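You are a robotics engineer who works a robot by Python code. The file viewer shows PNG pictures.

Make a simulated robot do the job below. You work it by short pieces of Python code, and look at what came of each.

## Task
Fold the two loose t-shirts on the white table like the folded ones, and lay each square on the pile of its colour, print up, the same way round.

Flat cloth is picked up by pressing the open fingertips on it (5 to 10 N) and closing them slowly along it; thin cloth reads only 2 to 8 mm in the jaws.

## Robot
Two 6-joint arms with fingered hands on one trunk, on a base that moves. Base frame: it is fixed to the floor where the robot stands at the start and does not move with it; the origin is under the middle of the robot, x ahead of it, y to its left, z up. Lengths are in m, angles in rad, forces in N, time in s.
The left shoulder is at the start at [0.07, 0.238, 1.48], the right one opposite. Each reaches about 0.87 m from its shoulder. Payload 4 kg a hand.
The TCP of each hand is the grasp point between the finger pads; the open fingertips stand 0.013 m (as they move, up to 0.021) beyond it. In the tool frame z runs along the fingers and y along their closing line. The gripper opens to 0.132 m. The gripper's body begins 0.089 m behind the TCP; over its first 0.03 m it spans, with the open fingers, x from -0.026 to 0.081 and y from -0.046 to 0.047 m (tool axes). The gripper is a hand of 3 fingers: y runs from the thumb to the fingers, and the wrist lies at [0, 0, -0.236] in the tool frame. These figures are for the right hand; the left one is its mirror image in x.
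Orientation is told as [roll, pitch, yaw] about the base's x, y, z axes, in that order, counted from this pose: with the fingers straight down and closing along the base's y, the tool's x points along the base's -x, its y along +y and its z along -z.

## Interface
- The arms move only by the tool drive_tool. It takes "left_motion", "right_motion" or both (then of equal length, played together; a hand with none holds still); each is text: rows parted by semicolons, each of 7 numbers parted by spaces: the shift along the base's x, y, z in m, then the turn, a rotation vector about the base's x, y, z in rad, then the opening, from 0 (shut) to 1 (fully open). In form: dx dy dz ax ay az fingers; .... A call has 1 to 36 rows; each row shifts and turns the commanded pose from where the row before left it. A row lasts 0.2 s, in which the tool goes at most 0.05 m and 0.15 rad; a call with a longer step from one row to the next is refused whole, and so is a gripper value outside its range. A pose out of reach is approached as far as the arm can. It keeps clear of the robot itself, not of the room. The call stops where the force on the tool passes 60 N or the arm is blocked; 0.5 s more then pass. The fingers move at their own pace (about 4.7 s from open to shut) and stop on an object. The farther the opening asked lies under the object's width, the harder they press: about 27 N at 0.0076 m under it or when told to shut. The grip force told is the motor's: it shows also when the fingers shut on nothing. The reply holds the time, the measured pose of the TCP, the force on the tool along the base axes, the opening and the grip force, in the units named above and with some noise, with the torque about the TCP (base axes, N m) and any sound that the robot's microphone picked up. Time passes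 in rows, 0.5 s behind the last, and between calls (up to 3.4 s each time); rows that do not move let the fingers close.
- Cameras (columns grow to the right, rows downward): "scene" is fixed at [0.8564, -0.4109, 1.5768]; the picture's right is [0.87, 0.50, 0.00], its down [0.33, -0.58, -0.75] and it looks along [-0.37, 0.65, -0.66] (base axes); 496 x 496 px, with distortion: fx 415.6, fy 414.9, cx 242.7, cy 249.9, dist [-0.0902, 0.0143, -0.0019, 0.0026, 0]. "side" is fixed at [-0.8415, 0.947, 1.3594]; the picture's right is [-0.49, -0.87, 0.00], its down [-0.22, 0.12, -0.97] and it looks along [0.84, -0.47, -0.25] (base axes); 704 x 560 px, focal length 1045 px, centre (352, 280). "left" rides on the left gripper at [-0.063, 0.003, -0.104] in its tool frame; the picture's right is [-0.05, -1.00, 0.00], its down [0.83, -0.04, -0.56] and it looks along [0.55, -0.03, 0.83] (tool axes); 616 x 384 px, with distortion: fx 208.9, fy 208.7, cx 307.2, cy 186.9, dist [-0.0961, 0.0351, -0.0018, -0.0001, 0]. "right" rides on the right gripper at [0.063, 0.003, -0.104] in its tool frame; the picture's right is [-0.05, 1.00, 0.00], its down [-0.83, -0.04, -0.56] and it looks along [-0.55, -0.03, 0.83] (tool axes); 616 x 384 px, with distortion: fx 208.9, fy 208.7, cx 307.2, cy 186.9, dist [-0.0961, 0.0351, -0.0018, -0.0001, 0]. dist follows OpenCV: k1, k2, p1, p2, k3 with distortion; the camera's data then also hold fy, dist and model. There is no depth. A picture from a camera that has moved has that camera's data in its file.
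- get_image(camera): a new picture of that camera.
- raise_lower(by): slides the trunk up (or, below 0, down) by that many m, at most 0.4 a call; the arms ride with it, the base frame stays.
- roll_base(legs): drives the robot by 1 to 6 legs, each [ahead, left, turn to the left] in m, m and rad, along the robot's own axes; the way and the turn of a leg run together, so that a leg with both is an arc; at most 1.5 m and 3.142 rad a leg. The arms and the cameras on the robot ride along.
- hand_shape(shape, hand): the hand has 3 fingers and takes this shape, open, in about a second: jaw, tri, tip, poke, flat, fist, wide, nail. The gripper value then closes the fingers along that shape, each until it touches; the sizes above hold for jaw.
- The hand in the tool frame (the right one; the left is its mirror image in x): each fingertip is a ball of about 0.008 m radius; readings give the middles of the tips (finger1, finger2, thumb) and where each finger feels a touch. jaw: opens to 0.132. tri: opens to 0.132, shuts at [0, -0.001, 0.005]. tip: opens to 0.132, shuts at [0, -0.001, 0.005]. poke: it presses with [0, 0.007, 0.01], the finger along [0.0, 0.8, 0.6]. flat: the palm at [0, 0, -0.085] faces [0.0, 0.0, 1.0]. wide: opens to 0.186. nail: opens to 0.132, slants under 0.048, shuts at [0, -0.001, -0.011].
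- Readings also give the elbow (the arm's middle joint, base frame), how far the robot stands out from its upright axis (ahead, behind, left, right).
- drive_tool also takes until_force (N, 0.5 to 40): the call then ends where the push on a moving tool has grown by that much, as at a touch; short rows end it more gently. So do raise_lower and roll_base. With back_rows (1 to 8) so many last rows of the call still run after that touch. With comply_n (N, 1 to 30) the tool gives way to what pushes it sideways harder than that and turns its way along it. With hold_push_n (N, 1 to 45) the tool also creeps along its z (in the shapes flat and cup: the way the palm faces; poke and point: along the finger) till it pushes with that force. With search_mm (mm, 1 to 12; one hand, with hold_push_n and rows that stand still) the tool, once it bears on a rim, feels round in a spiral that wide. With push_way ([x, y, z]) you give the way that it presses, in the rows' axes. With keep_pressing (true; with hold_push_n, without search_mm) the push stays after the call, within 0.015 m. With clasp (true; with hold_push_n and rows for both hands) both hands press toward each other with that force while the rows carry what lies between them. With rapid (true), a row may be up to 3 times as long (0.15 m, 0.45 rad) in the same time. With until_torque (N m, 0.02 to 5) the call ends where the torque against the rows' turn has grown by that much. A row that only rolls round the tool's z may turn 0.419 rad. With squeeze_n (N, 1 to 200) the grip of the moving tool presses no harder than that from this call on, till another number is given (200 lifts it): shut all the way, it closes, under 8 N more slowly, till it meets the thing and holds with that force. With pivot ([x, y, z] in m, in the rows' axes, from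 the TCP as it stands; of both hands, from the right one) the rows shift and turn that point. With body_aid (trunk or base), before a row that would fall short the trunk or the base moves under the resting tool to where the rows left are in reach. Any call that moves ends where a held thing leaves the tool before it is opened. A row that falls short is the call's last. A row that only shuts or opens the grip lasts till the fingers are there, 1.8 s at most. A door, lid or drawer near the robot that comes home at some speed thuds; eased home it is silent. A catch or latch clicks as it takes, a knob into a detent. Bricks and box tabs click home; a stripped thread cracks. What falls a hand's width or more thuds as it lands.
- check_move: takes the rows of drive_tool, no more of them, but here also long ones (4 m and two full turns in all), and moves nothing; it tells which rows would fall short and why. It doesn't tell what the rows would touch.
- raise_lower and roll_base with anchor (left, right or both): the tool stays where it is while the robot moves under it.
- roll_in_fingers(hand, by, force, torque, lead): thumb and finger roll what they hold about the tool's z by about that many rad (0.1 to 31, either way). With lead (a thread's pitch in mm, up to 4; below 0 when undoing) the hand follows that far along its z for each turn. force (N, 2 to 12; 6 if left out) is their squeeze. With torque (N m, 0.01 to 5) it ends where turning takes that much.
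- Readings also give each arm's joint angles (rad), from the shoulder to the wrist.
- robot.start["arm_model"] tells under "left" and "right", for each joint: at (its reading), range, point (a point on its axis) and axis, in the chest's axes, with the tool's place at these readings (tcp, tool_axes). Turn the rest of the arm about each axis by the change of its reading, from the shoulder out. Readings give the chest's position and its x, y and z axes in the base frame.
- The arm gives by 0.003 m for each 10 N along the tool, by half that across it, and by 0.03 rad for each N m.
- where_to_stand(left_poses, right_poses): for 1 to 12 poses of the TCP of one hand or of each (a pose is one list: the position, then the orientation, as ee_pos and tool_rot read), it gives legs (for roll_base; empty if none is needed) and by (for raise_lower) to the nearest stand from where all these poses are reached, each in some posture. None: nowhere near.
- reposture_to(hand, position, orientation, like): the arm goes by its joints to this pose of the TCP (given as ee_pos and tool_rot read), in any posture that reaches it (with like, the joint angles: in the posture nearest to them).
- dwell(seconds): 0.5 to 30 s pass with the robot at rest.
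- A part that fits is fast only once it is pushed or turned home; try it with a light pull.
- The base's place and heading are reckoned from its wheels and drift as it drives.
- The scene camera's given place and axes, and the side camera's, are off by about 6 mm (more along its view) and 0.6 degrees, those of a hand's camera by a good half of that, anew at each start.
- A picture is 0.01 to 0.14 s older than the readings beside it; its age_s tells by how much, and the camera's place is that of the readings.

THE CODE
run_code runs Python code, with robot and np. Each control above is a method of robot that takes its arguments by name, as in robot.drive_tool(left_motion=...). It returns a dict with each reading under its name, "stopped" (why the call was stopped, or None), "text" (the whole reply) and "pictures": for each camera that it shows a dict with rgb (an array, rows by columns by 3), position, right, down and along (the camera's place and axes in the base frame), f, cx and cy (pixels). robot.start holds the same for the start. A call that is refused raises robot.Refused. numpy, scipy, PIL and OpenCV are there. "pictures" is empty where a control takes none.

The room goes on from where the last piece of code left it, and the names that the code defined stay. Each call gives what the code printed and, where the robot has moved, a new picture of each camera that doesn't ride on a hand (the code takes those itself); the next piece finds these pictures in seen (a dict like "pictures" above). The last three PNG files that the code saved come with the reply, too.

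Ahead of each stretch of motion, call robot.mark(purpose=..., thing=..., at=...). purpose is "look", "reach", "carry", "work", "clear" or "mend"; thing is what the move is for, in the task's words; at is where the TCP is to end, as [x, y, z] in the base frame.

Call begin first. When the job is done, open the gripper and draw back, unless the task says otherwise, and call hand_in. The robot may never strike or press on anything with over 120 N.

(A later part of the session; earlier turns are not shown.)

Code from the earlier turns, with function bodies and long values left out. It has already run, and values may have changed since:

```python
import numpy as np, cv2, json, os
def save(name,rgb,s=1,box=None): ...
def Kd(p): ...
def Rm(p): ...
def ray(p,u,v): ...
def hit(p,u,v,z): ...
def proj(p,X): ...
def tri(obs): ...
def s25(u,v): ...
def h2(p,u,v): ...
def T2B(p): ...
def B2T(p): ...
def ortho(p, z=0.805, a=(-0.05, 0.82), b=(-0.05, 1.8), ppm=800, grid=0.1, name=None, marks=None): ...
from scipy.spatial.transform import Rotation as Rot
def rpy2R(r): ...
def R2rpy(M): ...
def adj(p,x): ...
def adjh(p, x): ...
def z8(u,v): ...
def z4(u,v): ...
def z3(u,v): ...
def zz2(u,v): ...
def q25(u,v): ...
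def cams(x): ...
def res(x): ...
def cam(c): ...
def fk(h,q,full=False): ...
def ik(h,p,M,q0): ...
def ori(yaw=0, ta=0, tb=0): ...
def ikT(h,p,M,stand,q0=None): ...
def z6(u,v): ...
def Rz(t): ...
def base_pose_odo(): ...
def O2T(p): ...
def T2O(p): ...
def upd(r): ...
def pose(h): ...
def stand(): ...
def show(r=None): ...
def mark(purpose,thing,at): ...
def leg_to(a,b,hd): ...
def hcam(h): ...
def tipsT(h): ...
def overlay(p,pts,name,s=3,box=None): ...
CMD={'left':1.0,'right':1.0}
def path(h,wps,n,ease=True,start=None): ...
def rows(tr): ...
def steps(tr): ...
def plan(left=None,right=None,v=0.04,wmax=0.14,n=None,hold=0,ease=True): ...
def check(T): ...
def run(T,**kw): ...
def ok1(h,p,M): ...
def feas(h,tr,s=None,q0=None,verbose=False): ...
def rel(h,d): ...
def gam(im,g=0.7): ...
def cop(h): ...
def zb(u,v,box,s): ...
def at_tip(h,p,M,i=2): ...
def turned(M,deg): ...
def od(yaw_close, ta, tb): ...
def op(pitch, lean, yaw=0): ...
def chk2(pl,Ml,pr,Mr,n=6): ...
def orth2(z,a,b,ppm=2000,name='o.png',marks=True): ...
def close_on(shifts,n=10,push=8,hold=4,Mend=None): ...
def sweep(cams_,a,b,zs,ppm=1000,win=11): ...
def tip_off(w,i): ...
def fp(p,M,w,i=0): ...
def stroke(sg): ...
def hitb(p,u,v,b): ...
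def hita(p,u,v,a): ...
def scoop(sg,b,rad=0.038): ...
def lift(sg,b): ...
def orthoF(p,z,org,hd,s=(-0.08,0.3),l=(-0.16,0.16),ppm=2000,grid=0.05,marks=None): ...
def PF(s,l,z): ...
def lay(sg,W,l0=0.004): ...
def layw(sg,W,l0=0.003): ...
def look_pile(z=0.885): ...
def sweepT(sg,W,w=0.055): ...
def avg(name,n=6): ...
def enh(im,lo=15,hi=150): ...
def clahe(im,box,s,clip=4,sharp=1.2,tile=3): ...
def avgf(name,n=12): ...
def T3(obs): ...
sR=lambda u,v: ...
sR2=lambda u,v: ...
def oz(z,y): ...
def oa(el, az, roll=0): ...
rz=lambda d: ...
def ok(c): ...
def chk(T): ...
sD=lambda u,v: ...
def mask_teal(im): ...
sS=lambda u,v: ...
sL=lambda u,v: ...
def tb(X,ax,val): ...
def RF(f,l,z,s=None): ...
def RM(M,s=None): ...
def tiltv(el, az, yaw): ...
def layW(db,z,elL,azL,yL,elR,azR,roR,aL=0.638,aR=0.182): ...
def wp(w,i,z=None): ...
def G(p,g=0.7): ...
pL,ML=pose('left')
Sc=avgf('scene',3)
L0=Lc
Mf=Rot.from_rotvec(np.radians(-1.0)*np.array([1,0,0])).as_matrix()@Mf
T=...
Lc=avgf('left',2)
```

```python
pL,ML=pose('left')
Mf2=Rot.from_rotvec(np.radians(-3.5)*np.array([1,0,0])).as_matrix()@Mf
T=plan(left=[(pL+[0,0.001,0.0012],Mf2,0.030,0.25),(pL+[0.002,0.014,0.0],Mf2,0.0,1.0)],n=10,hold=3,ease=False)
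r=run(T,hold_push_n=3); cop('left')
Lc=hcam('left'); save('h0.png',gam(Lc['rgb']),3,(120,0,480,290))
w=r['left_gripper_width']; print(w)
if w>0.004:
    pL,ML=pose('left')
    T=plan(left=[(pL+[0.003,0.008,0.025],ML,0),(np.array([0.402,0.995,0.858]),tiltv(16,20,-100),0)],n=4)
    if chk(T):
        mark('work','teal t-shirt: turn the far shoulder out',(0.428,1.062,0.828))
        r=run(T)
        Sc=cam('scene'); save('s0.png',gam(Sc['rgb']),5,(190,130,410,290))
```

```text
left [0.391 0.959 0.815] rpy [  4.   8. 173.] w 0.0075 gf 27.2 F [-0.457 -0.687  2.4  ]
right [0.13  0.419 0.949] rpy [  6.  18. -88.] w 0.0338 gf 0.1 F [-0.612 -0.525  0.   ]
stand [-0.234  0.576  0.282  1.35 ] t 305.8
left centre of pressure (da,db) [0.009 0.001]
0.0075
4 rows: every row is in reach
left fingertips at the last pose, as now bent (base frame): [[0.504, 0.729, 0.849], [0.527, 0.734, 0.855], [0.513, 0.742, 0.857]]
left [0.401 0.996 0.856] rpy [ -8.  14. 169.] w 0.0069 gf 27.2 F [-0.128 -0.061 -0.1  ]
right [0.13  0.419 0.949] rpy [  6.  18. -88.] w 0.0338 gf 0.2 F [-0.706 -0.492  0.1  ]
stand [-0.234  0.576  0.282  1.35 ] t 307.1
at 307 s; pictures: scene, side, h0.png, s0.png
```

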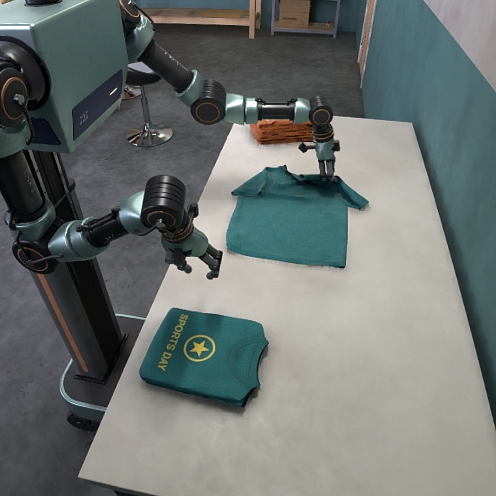

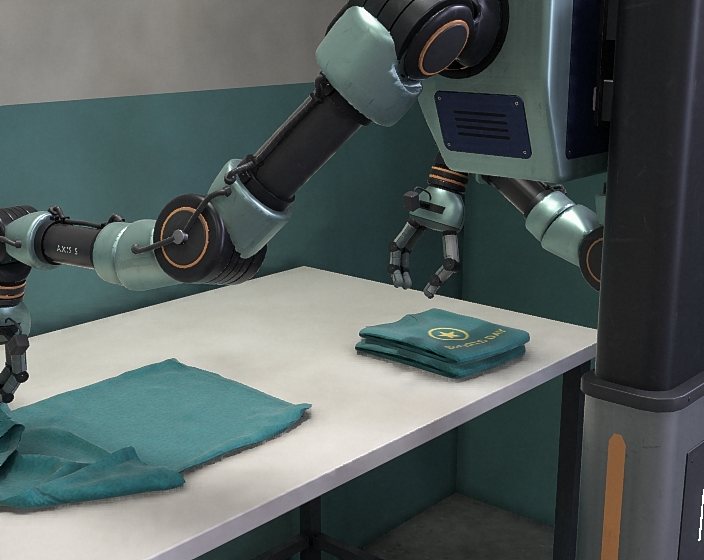

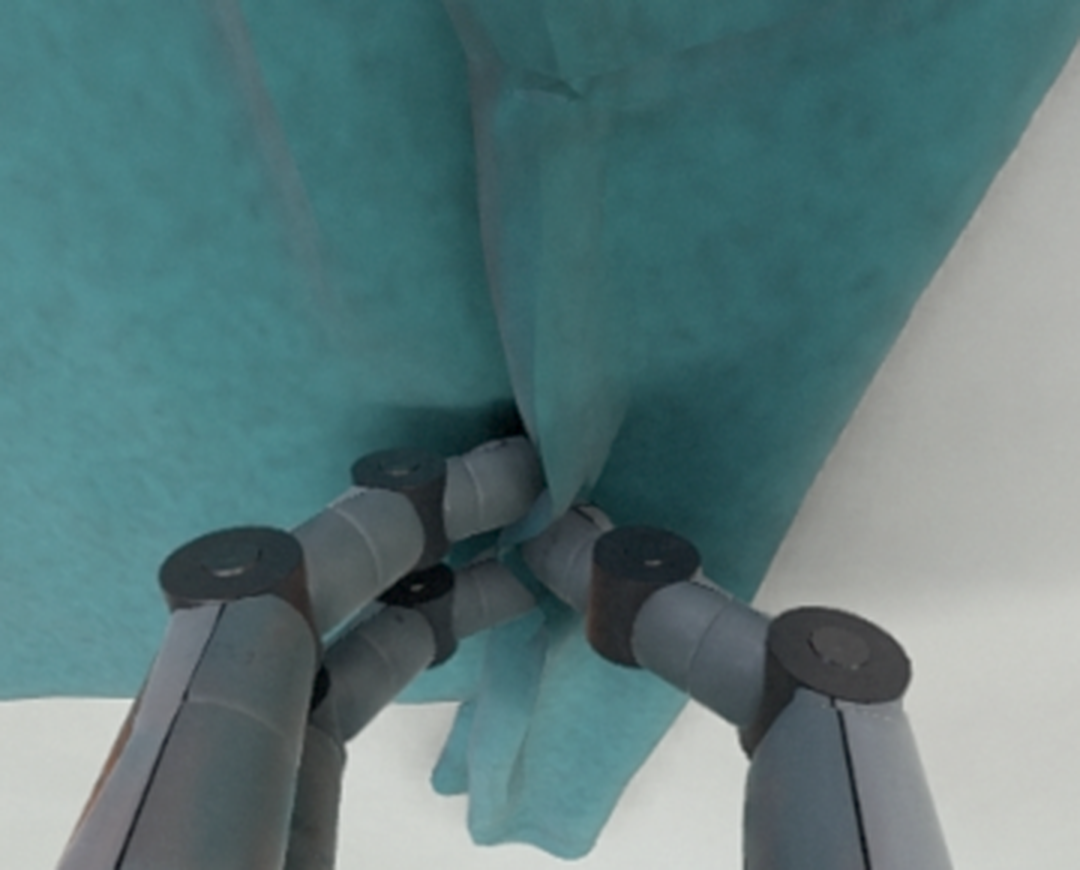

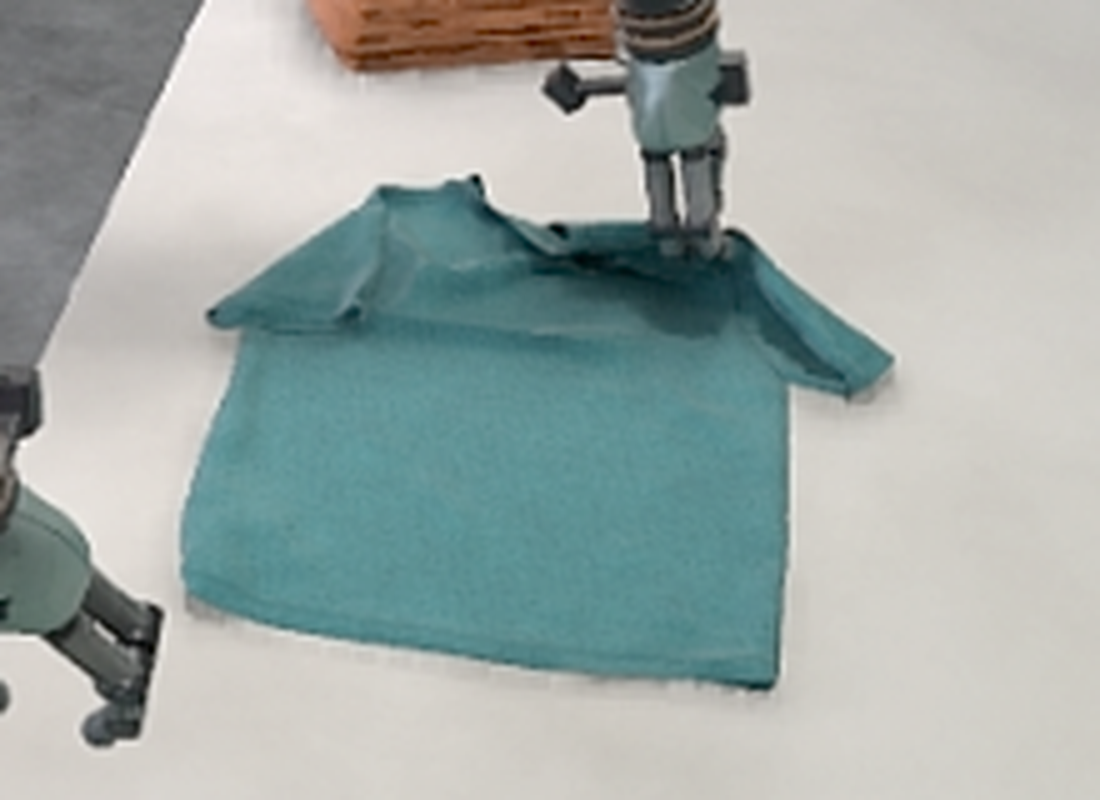

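```python
T=plan(left=[(np.array([0.416,1.035,0.85]),tiltv(23,25,-100),0),(np.array([0.428,1.066,0.826]),tiltv(29,28,-100),0)],n=5)
if chk(T):
    r=run(T)
    Sc=avgf('scene',2); save('s0.png',gam(Sc['rgb']),5,(190,130,410,290))
    Lc=hcam('left'); save('h0.png',gam(Lc['rgb']),1.7)
    ortho(G(Sc),z=0.808,a=(-0.02,0.62),b=(0.55,1.2),ppm=1500,grid=0.05,name='o.png')
```

```text
5 rows: every row is in reach
left fingertips at the last pose, as now bent (base frame): [[0.507, 0.806, 0.816], [0.529, 0.809, 0.826], [0.514, 0.817, 0.827]]
left [0.429 1.066 0.826] rpy [-19.  22. 166.] w 0.0069 gf 26.9 F [-0.061  0.128 -0.1  ]
right [0.13  0.419 0.949] rpy [  6.  18. -88.] w 0.0338 gf 0.1 F [-0.672 -0.398  0.   ]
stand [-0.234  0.576  0.282  1.35 ] t 308.8
at 309 s; pictures: scene, side, s0.png, h0.png, o.png
```

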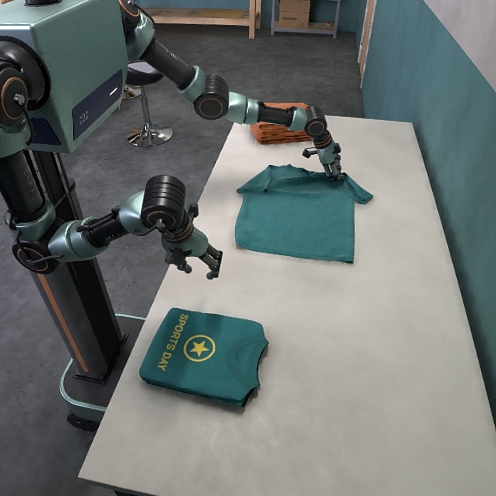

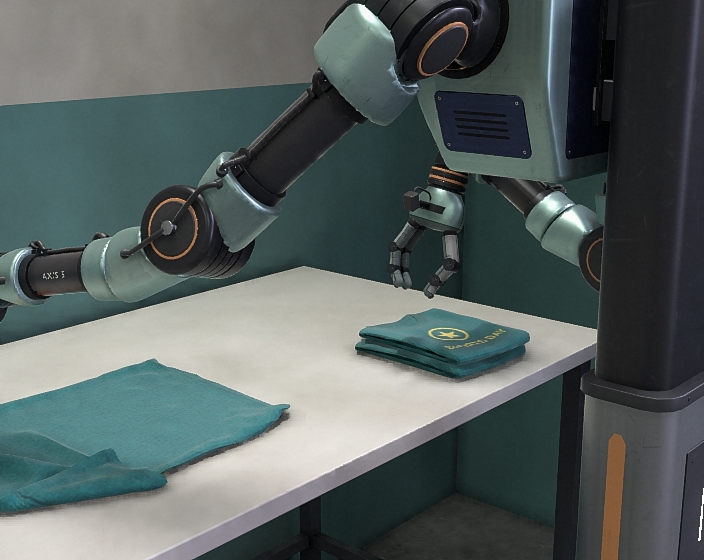

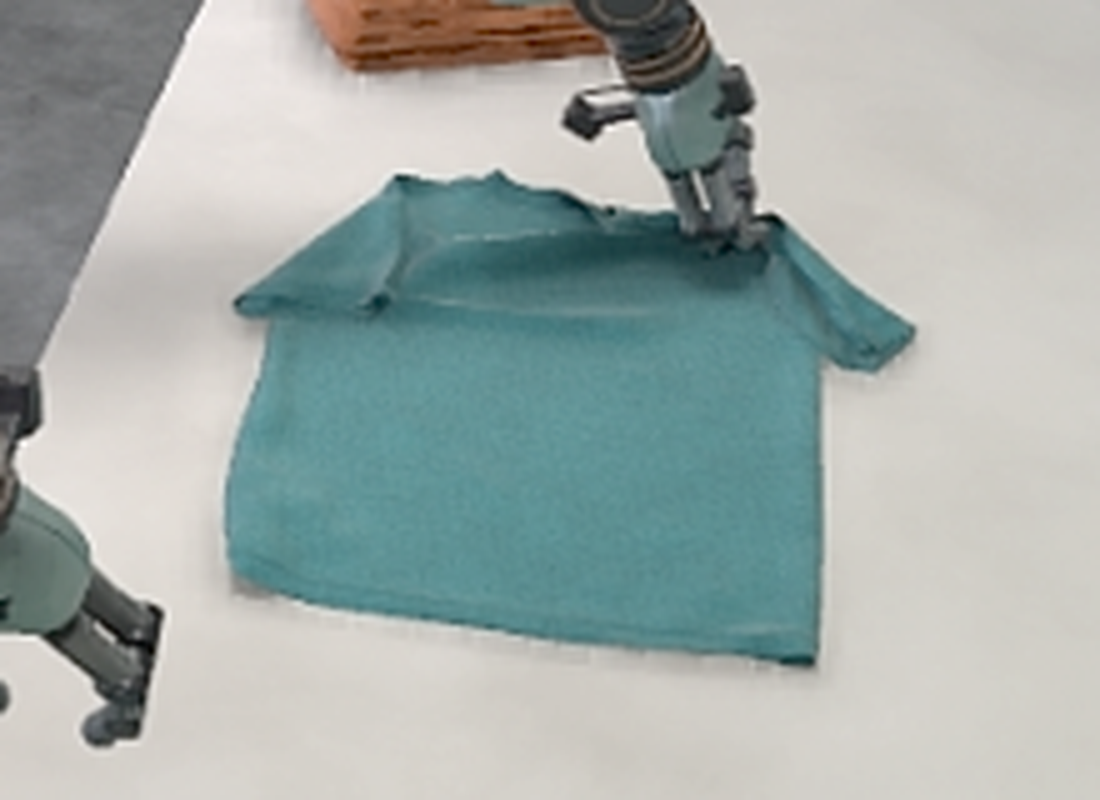

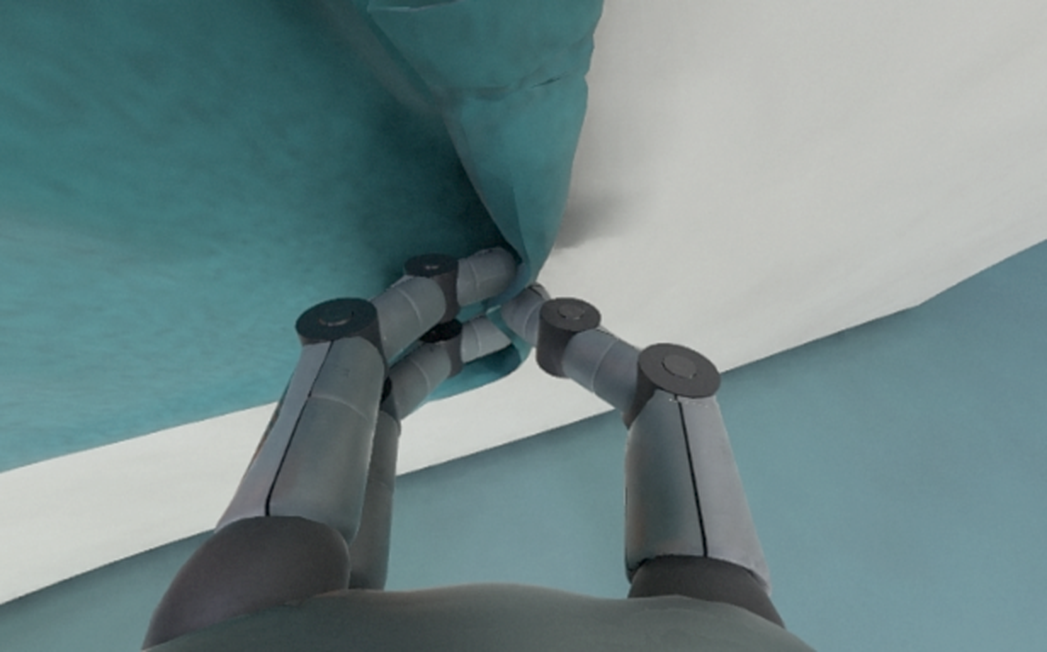

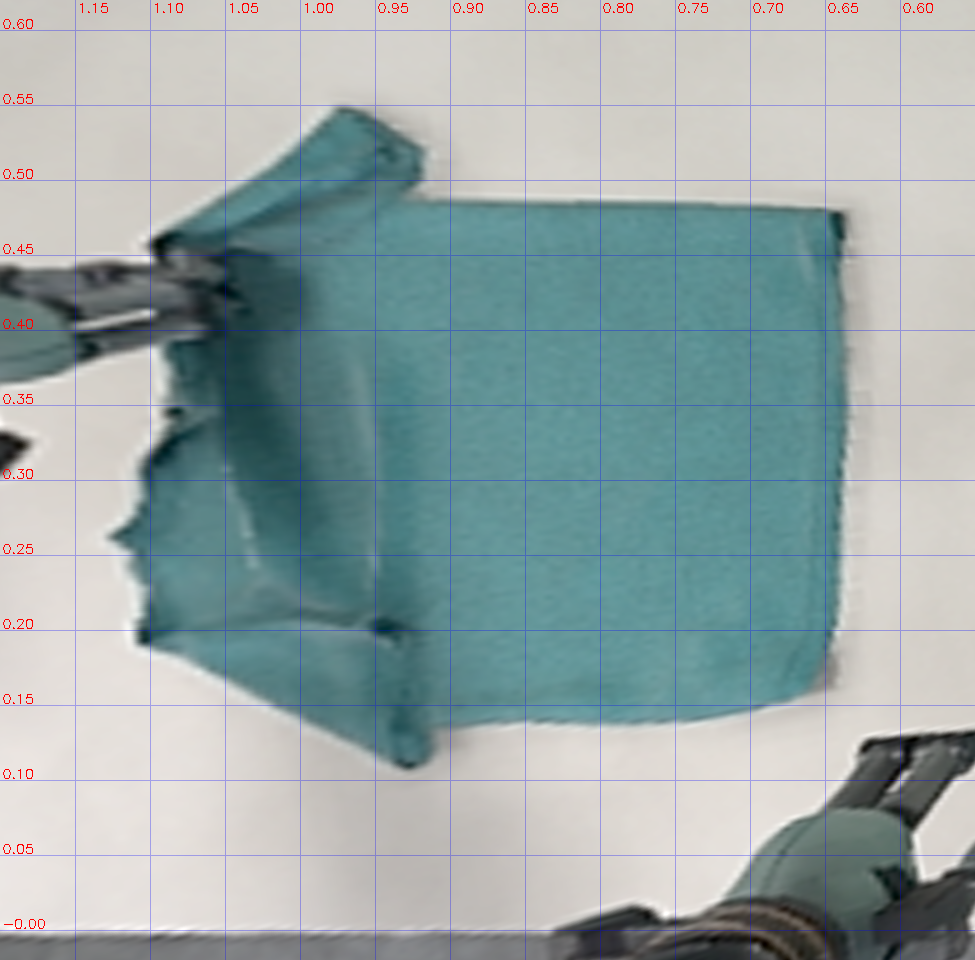

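```python
def toff(M,w):
    return np.array([M@np.array(t) for t in ([-0.012,0.008+w/2,0.005],[0.012,0.008+w/2,0.005],[0,-0.009-w/2,0.004])])
def fing(a,b,z,M,w):
    # TCP so that the two fingers' middle is at (a,b) and the lower of them at height z
    o=toff(M,w); m=o[:2].mean(0)
    return np.array([a-m[0],b-m[1],z-o[:2,2].min()])
def thumb(a,b,z,M,w):
    return np.array([a,b,z])-toff(M,w)[2]
print(tipsT('left'))
M1=tiltv(31,32,-100); M2=tiltv(38,38,-100)
T=plan(left=[(fing(0.428,1.063,0.816,M1,0.02),M1,0.02,1.0),(fing(0.434,1.09,0.8145,M1,0.024),M1,0.024,0.7),(fing(0.44,1.125,0.816,M2,0.024),M2,0.024,0.7),(fing(0.42,1.12,0.875,M2,0.03),M2,0.03,0.6),(np.array([0.30,1.0,0.92]),tiltv(8,20,-50),0.032,1.3)],n=20)
if chk(T):
    mark('work','teal t-shirt: smooth the far shoulder',(0.44,1.14,0.83))
    r=run(T)
    Sc=avgf('scene',3); save('s0.png',gam(Sc['rgb']),5,(190,130,410,290))
    Lc=avgf('left',3); save('h0.png',gam(Lc['rgb']),1.7)
    ortho(G(Sc),z=0.808,a=(-0.02,0.62),b=(0.55,1.2),ppm=1500,grid=0.05,name='o.png')
```

```text
[[0.419 1.062 0.815]
 [0.441 1.058 0.826]
 [0.43  1.07  0.828]]
20 rows: every row is in reach
left fingertips at the last pose, as now bent (base frame): [[0.417, 0.694, 0.914], [0.428, 0.715, 0.919], [0.412, 0.71, 0.919]]
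Traceback (most recent call last):
  File "code136", line 14, in <module>
    r=run(T)
  File "code11", line 43, in run
    r=upd(robot.drive_tool(**{h+'_motion':rows(t[i:i+37]) for h,t in T.items()},**kw))
          ~~~~~~~~~~~~~~~~^^^^^^^^^^^^^^^^^^^^^^^^^^^^^^^^^^^^^^^^^^^^^^^^^^^^^^^^^^^
Refused: row 15 steps farther than a row can; nothing moved
at 309 s; pictures: scene, side
```

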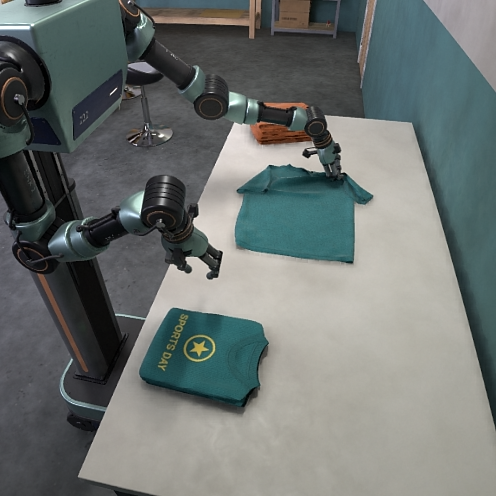

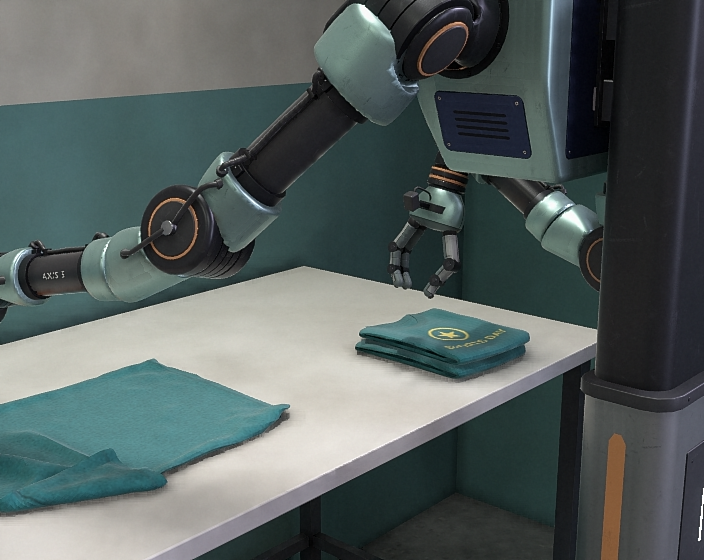

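```python
print(pose('left')[0], CMD['left'] if isinstance(CMD,dict) else None)
T=plan(left=[(fing(0.428,1.063,0.816,M1,0.02),M1,0.02,1.0),(fing(0.434,1.09,0.8145,M1,0.024),M1,0.024,0.7),(fing(0.44,1.125,0.816,M2,0.024),M2,0.024,0.7),(fing(0.42,1.12,0.875,M2,0.03),M2,0.03,0.7),(np.array([0.31,1.03,0.92]),tiltv(12,25,-65),0.032,2.0)],n=23)
if chk(T):
    r=run(T)
    Sc=avgf('scene',3); save('s0.png',gam(Sc['rgb']),5,(190,130,410,290))
    Lc=avgf('left',3); save('h0.png',gam(Lc['rgb']),1.7)
    ortho(G(Sc),z=0.808,a=(-0.02,0.62),b=(0.55,1.2),ppm=1500,grid=0.05,name='o.png')
```

```text
[0.429 1.066 0.826] 0.0
23 rows: every row is in reach
left fingertips at the last pose, as now bent (base frame): [[0.413, 0.726, 0.913], [0.429, 0.743, 0.919], [0.413, 0.742, 0.92]]
left [0.309 1.029 0.92 ] rpy [   0.   12. -155.] w 0.0307 gf 0.0 F [0.034 0.094 0.1  ]
right [0.13  0.419 0.949] rpy [  6.  18. -88.] w 0.0338 gf 0.0 F [-0.861 -0.33  -0.1  ]
stand [-0.234  0.576  0.282  1.35 ] t 314.0
at 314 s; pictures: scene, side, s0.png, h0.png, o.png
```

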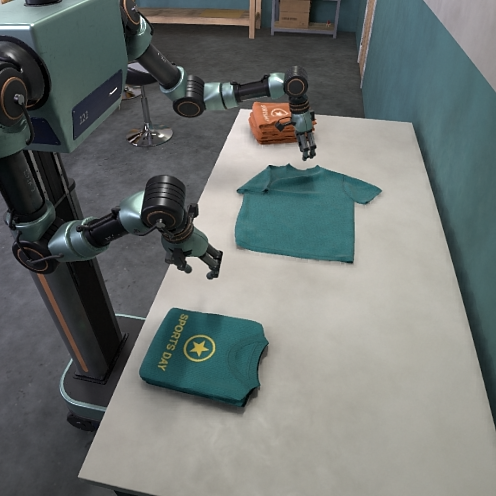

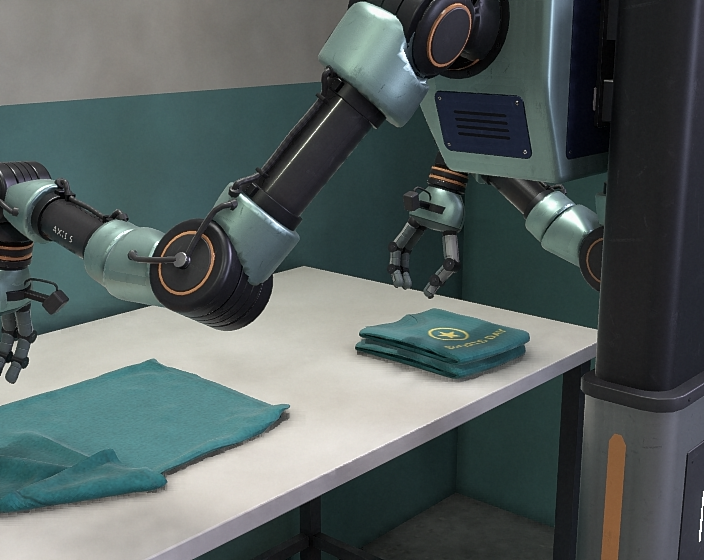

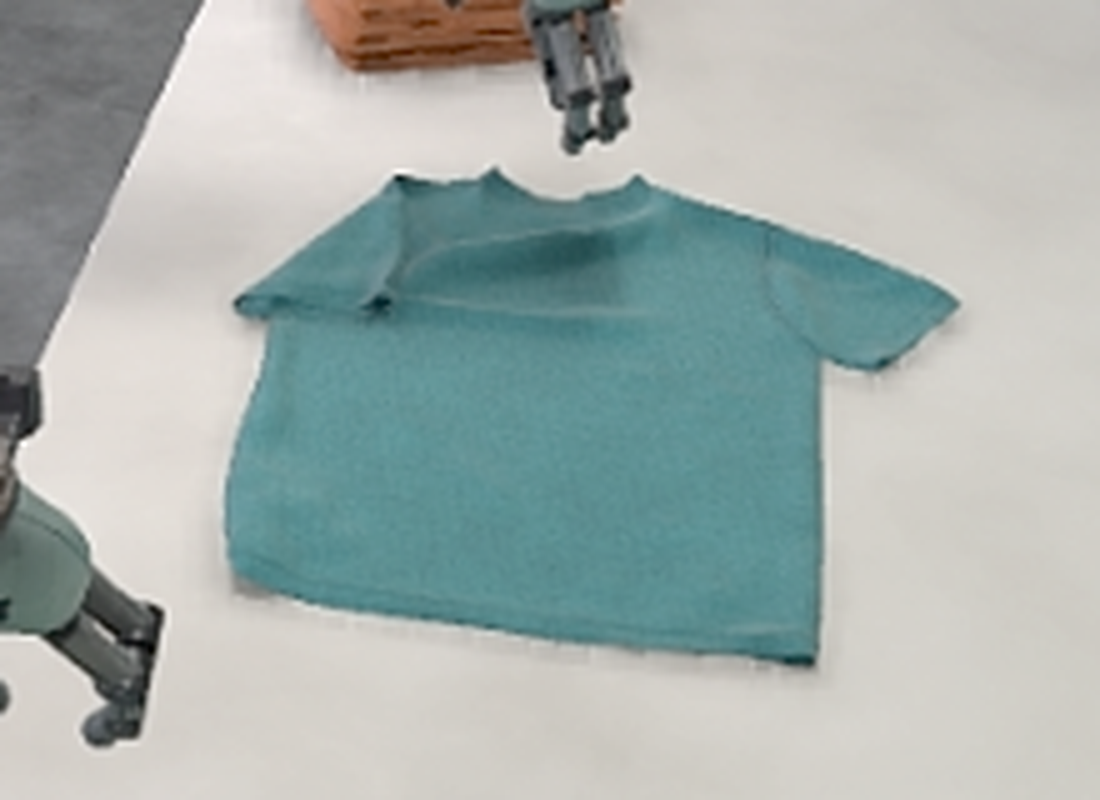

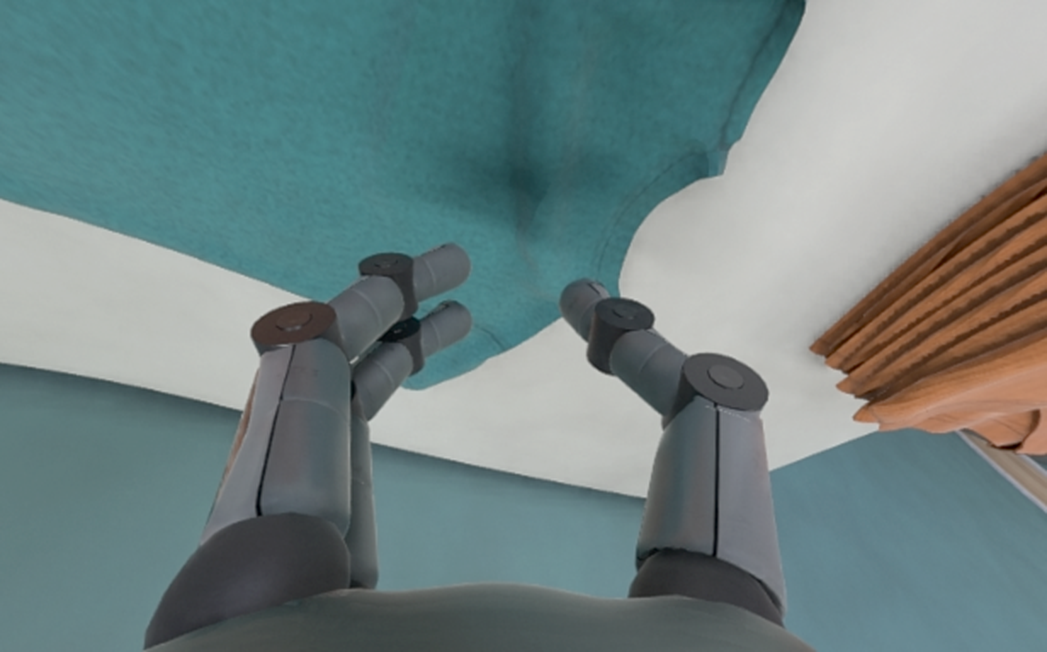

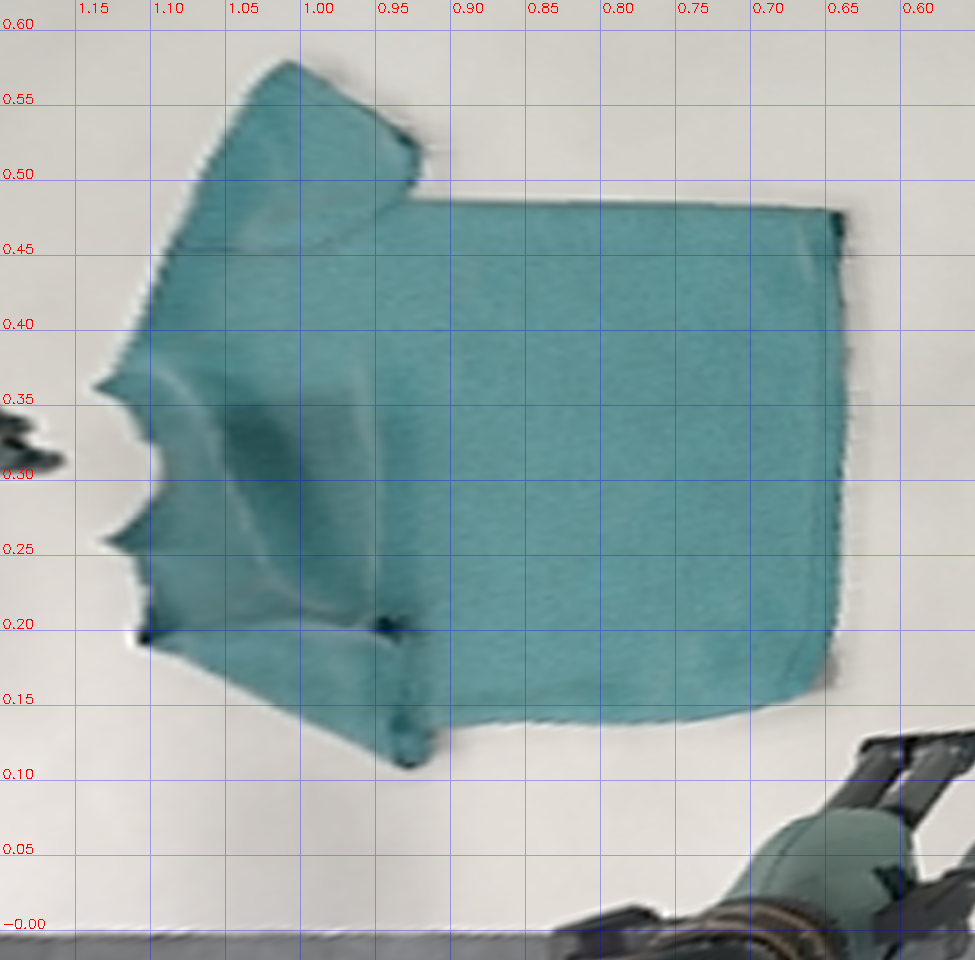

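```python
Mf=op(0,0,0)
T=plan(left=[(np.array([0.20,0.965,0.885]),Mf,0.032)],n=12)
if chk(T):
    mark('reach','teal t-shirt: near sleeve',(0.195,0.96,0.82))
    r=run(T)
L0=Lc
Lc=avgf('left',4); Dc=avgf('side',2)
save('h0.png',gam(Lc['rgb']),1.7)
ortho(G(Lc),z=0.815,a=(0.08,0.36),b=(0.88,1.16),ppm=3400,grid=0.02,name='o2.png')
save('s1.png',gam(Dc['rgb']),4,(0,370,250,540))
print(tipsT('left'))
```

```text
12 rows: every row is in reach
left fingertips at the last pose, as now bent (base frame): [[0.361, 0.639, 0.879], [0.353, 0.662, 0.88], [0.311, 0.634, 0.881]]
left [0.2   0.965 0.885] rpy [  0.   0. -90.] w 0.0307 gf 0.0 F [-0.188  0.067  0.1  ]
right [0.13  0.419 0.949] rpy [  6.  18. -88.] w 0.0338 gf 0.1 F [-0.794 -0.142  0.   ]
stand [-0.234  0.576  0.282  1.35 ] t 316.7
[[0.224 0.953 0.879]
 [0.224 0.978 0.88 ]
 [0.176 0.966 0.882]]
at 317 s; pictures: scene, side, h0.png, o2.png, s1.png
```

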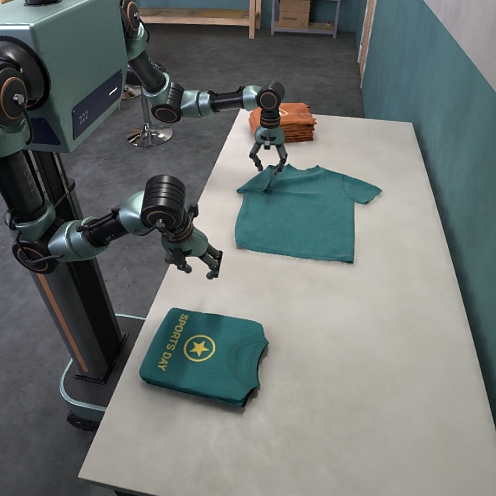

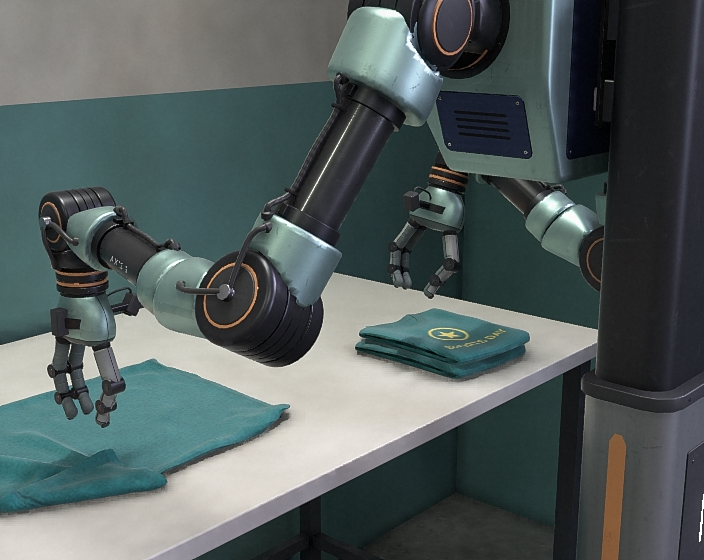

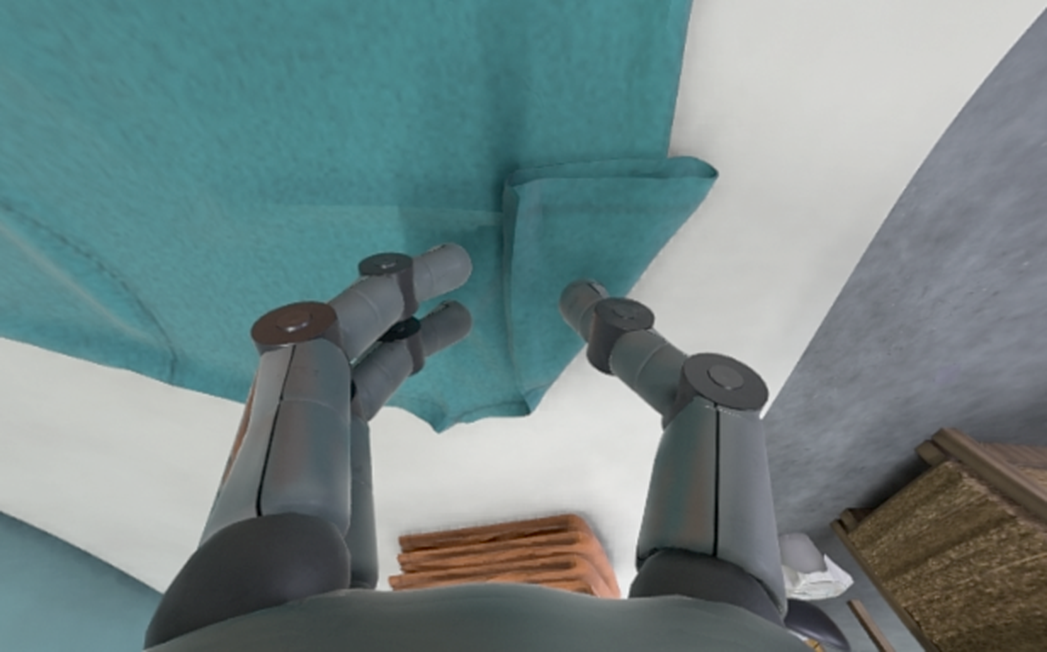

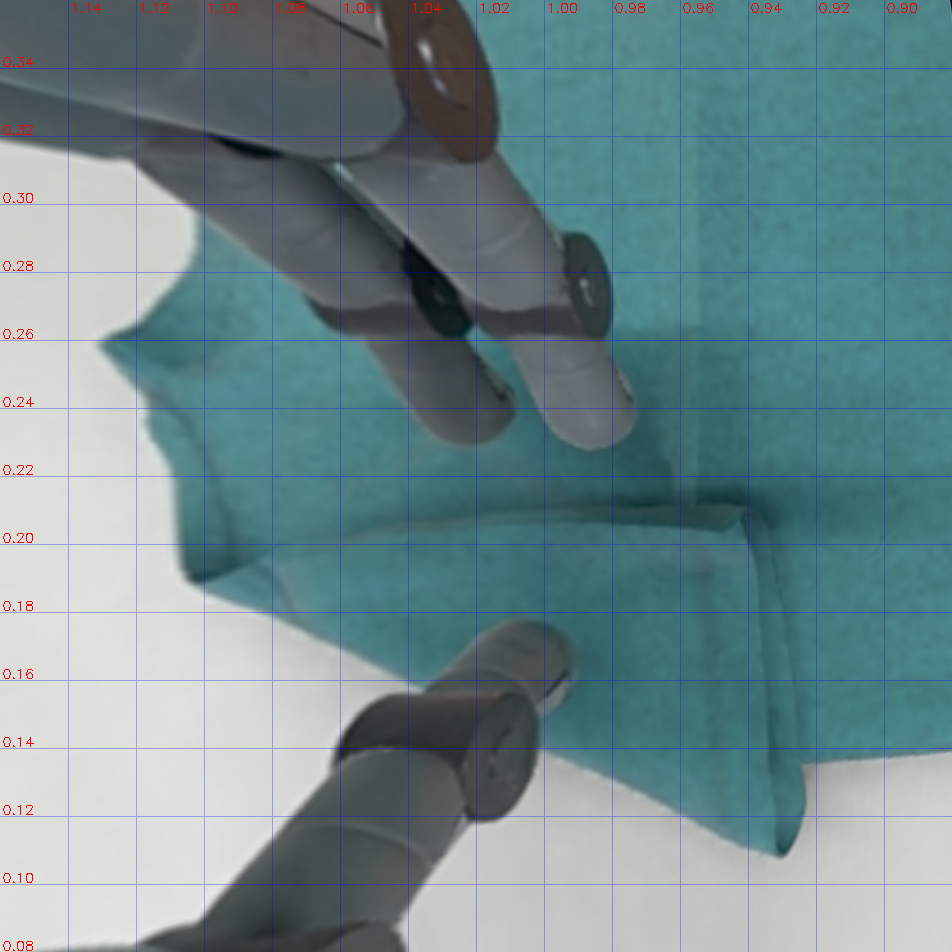

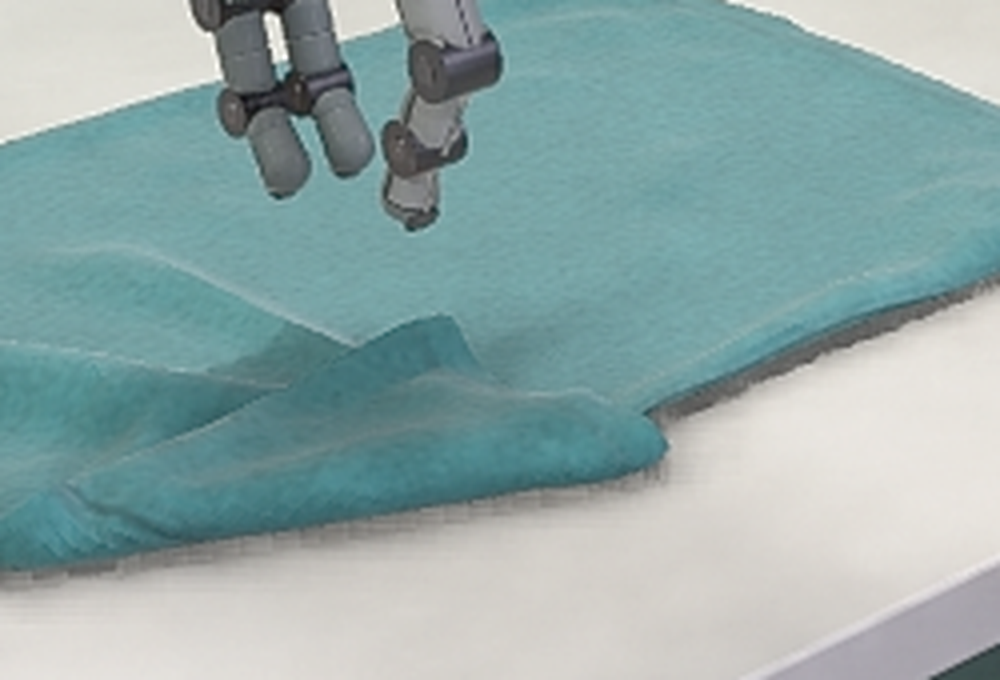

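```python
Mf=op(5,0,0)
T=plan(left=[(np.array([0.203,0.965,0.85]),Mf,0.031),(np.array([0.203,0.965,0.8215]),Mf,0.031)],n=5)
r=run(T); cop('left'); print(tipsT('left'))
Lc=hcam('left'); save('h0.png',gam(Lc['rgb']),3,(120,0,480,290))
T=plan(left=[(np.array([0.196,0.965,0.8205]),Mf,0.0)],n=7,hold=3,ease=False)
r=run(T)
Lc=hcam('left'); save('h1.png',gam(Lc['rgb']),3,(120,0,480,290))
```

```text
left [0.203 0.965 0.822] rpy [  5.  -0. -90.] w 0.0307 gf 0.1 F [-0.35  -0.088  0.1  ]
right [0.13  0.419 0.949] rpy [  6.  18. -88.] w 0.0338 gf 0.1 F [-0.921 -0.203 -0.1  ]
stand [-0.234  0.576  0.282  1.35 ] t 318.1
left centre of pressure (da,db) None
[[0.227 0.952 0.818]
 [0.228 0.977 0.819]
 [0.179 0.965 0.816]]
left [0.196 0.965 0.821] rpy [  5.   0. -90.] w 0.006 gf 27.0 F [-0.121  0.256 -0.2  ]
right [0.13  0.419 0.949] rpy [  6.  18. -88.] w 0.0338 gf 0.0 F [-0.921 -0.203  0.   ]
stand [-0.234  0.576  0.282  1.35 ] t 320.6
at 321 s; pictures: scene, side, h0.png, h1.png
```

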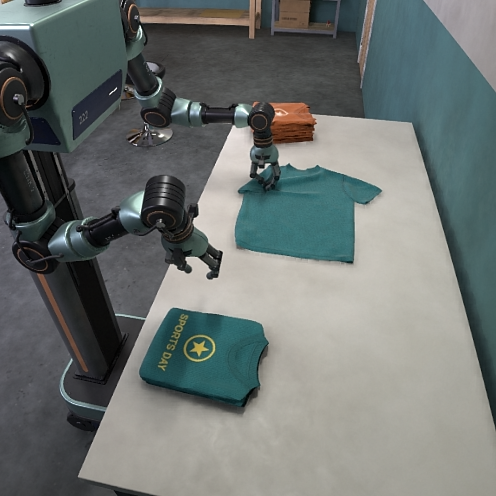

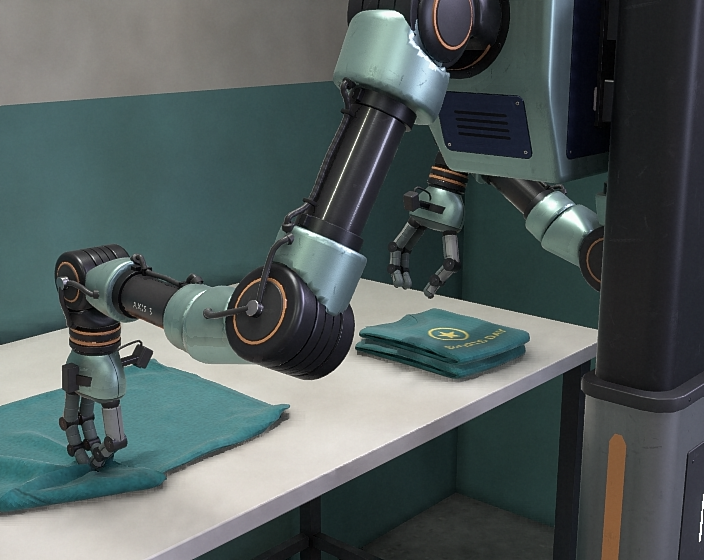

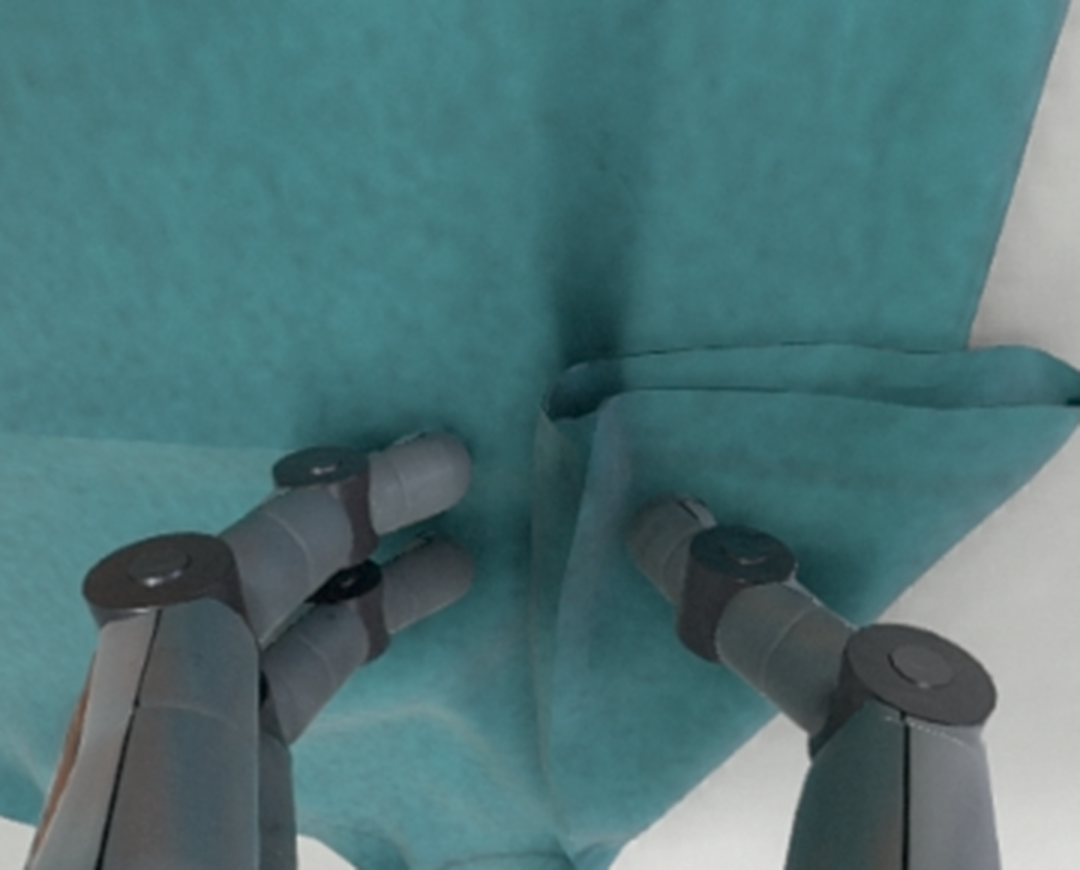

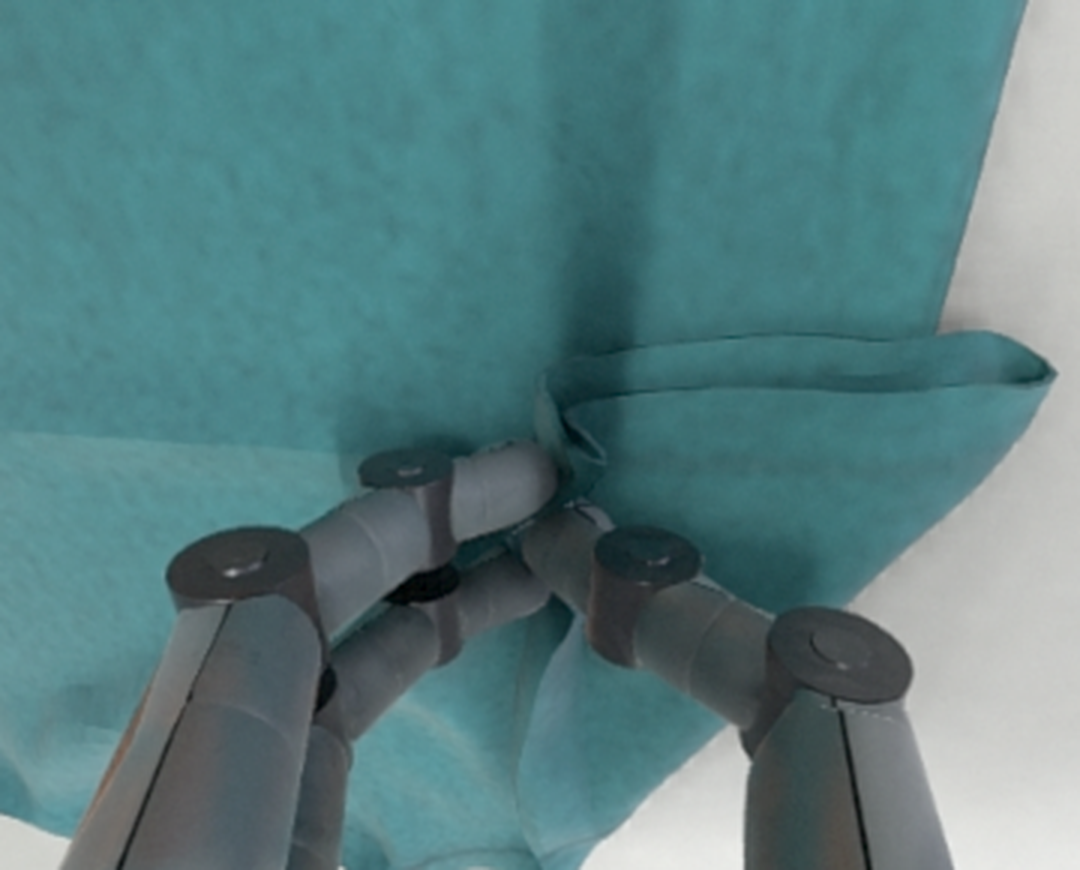

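```python
T=plan(left=[(np.array([0.183,0.972,0.853]),op(4,0,-4),0),(np.array([0.14,0.992,0.874]),op(2,0,-12),0),(np.array([0.09,1.018,0.856]),op(0,0,-20),0),(np.array([0.064,1.032,0.828]),op(0,0,-25),0)],n=9)
if chk(T):
    mark('work','teal t-shirt: turn the near sleeve out',(0.064,1.032,0.828))
    r=run(T)
    Sc=avgf('scene',3); save('s0.png',gam(Sc['rgb']),5,(190,130,410,290))
    Lc=avgf('left',3); save('h0.png',gam(Lc['rgb']),1.7)
    ortho(G(Sc),z=0.808,a=(-0.02,0.62),b=(0.55,1.2),ppm=1500,grid=0.05,name='o.png')
```

```text
9 rows: every row is in reach
left fingertips at the last pose, as now bent (base frame): [[0.189, 0.646, 0.823], [0.191, 0.67, 0.824], [0.179, 0.659, 0.827]]
left [0.064 1.031 0.827] rpy [   0.    0. -115.] w 0.003 gf 26.6 F [-0.094  0.034  0.1  ]
right [0.13  0.42  0.949] rpy [  6.  18. -88.] w 0.0338 gf 0.0 F [-0.699 -0.176 -0.1  ]
stand [-0.234  0.576  0.282  1.35 ] t 323.5
at 324 s; pictures: scene, side, s0.png, h0.png, o.png
```

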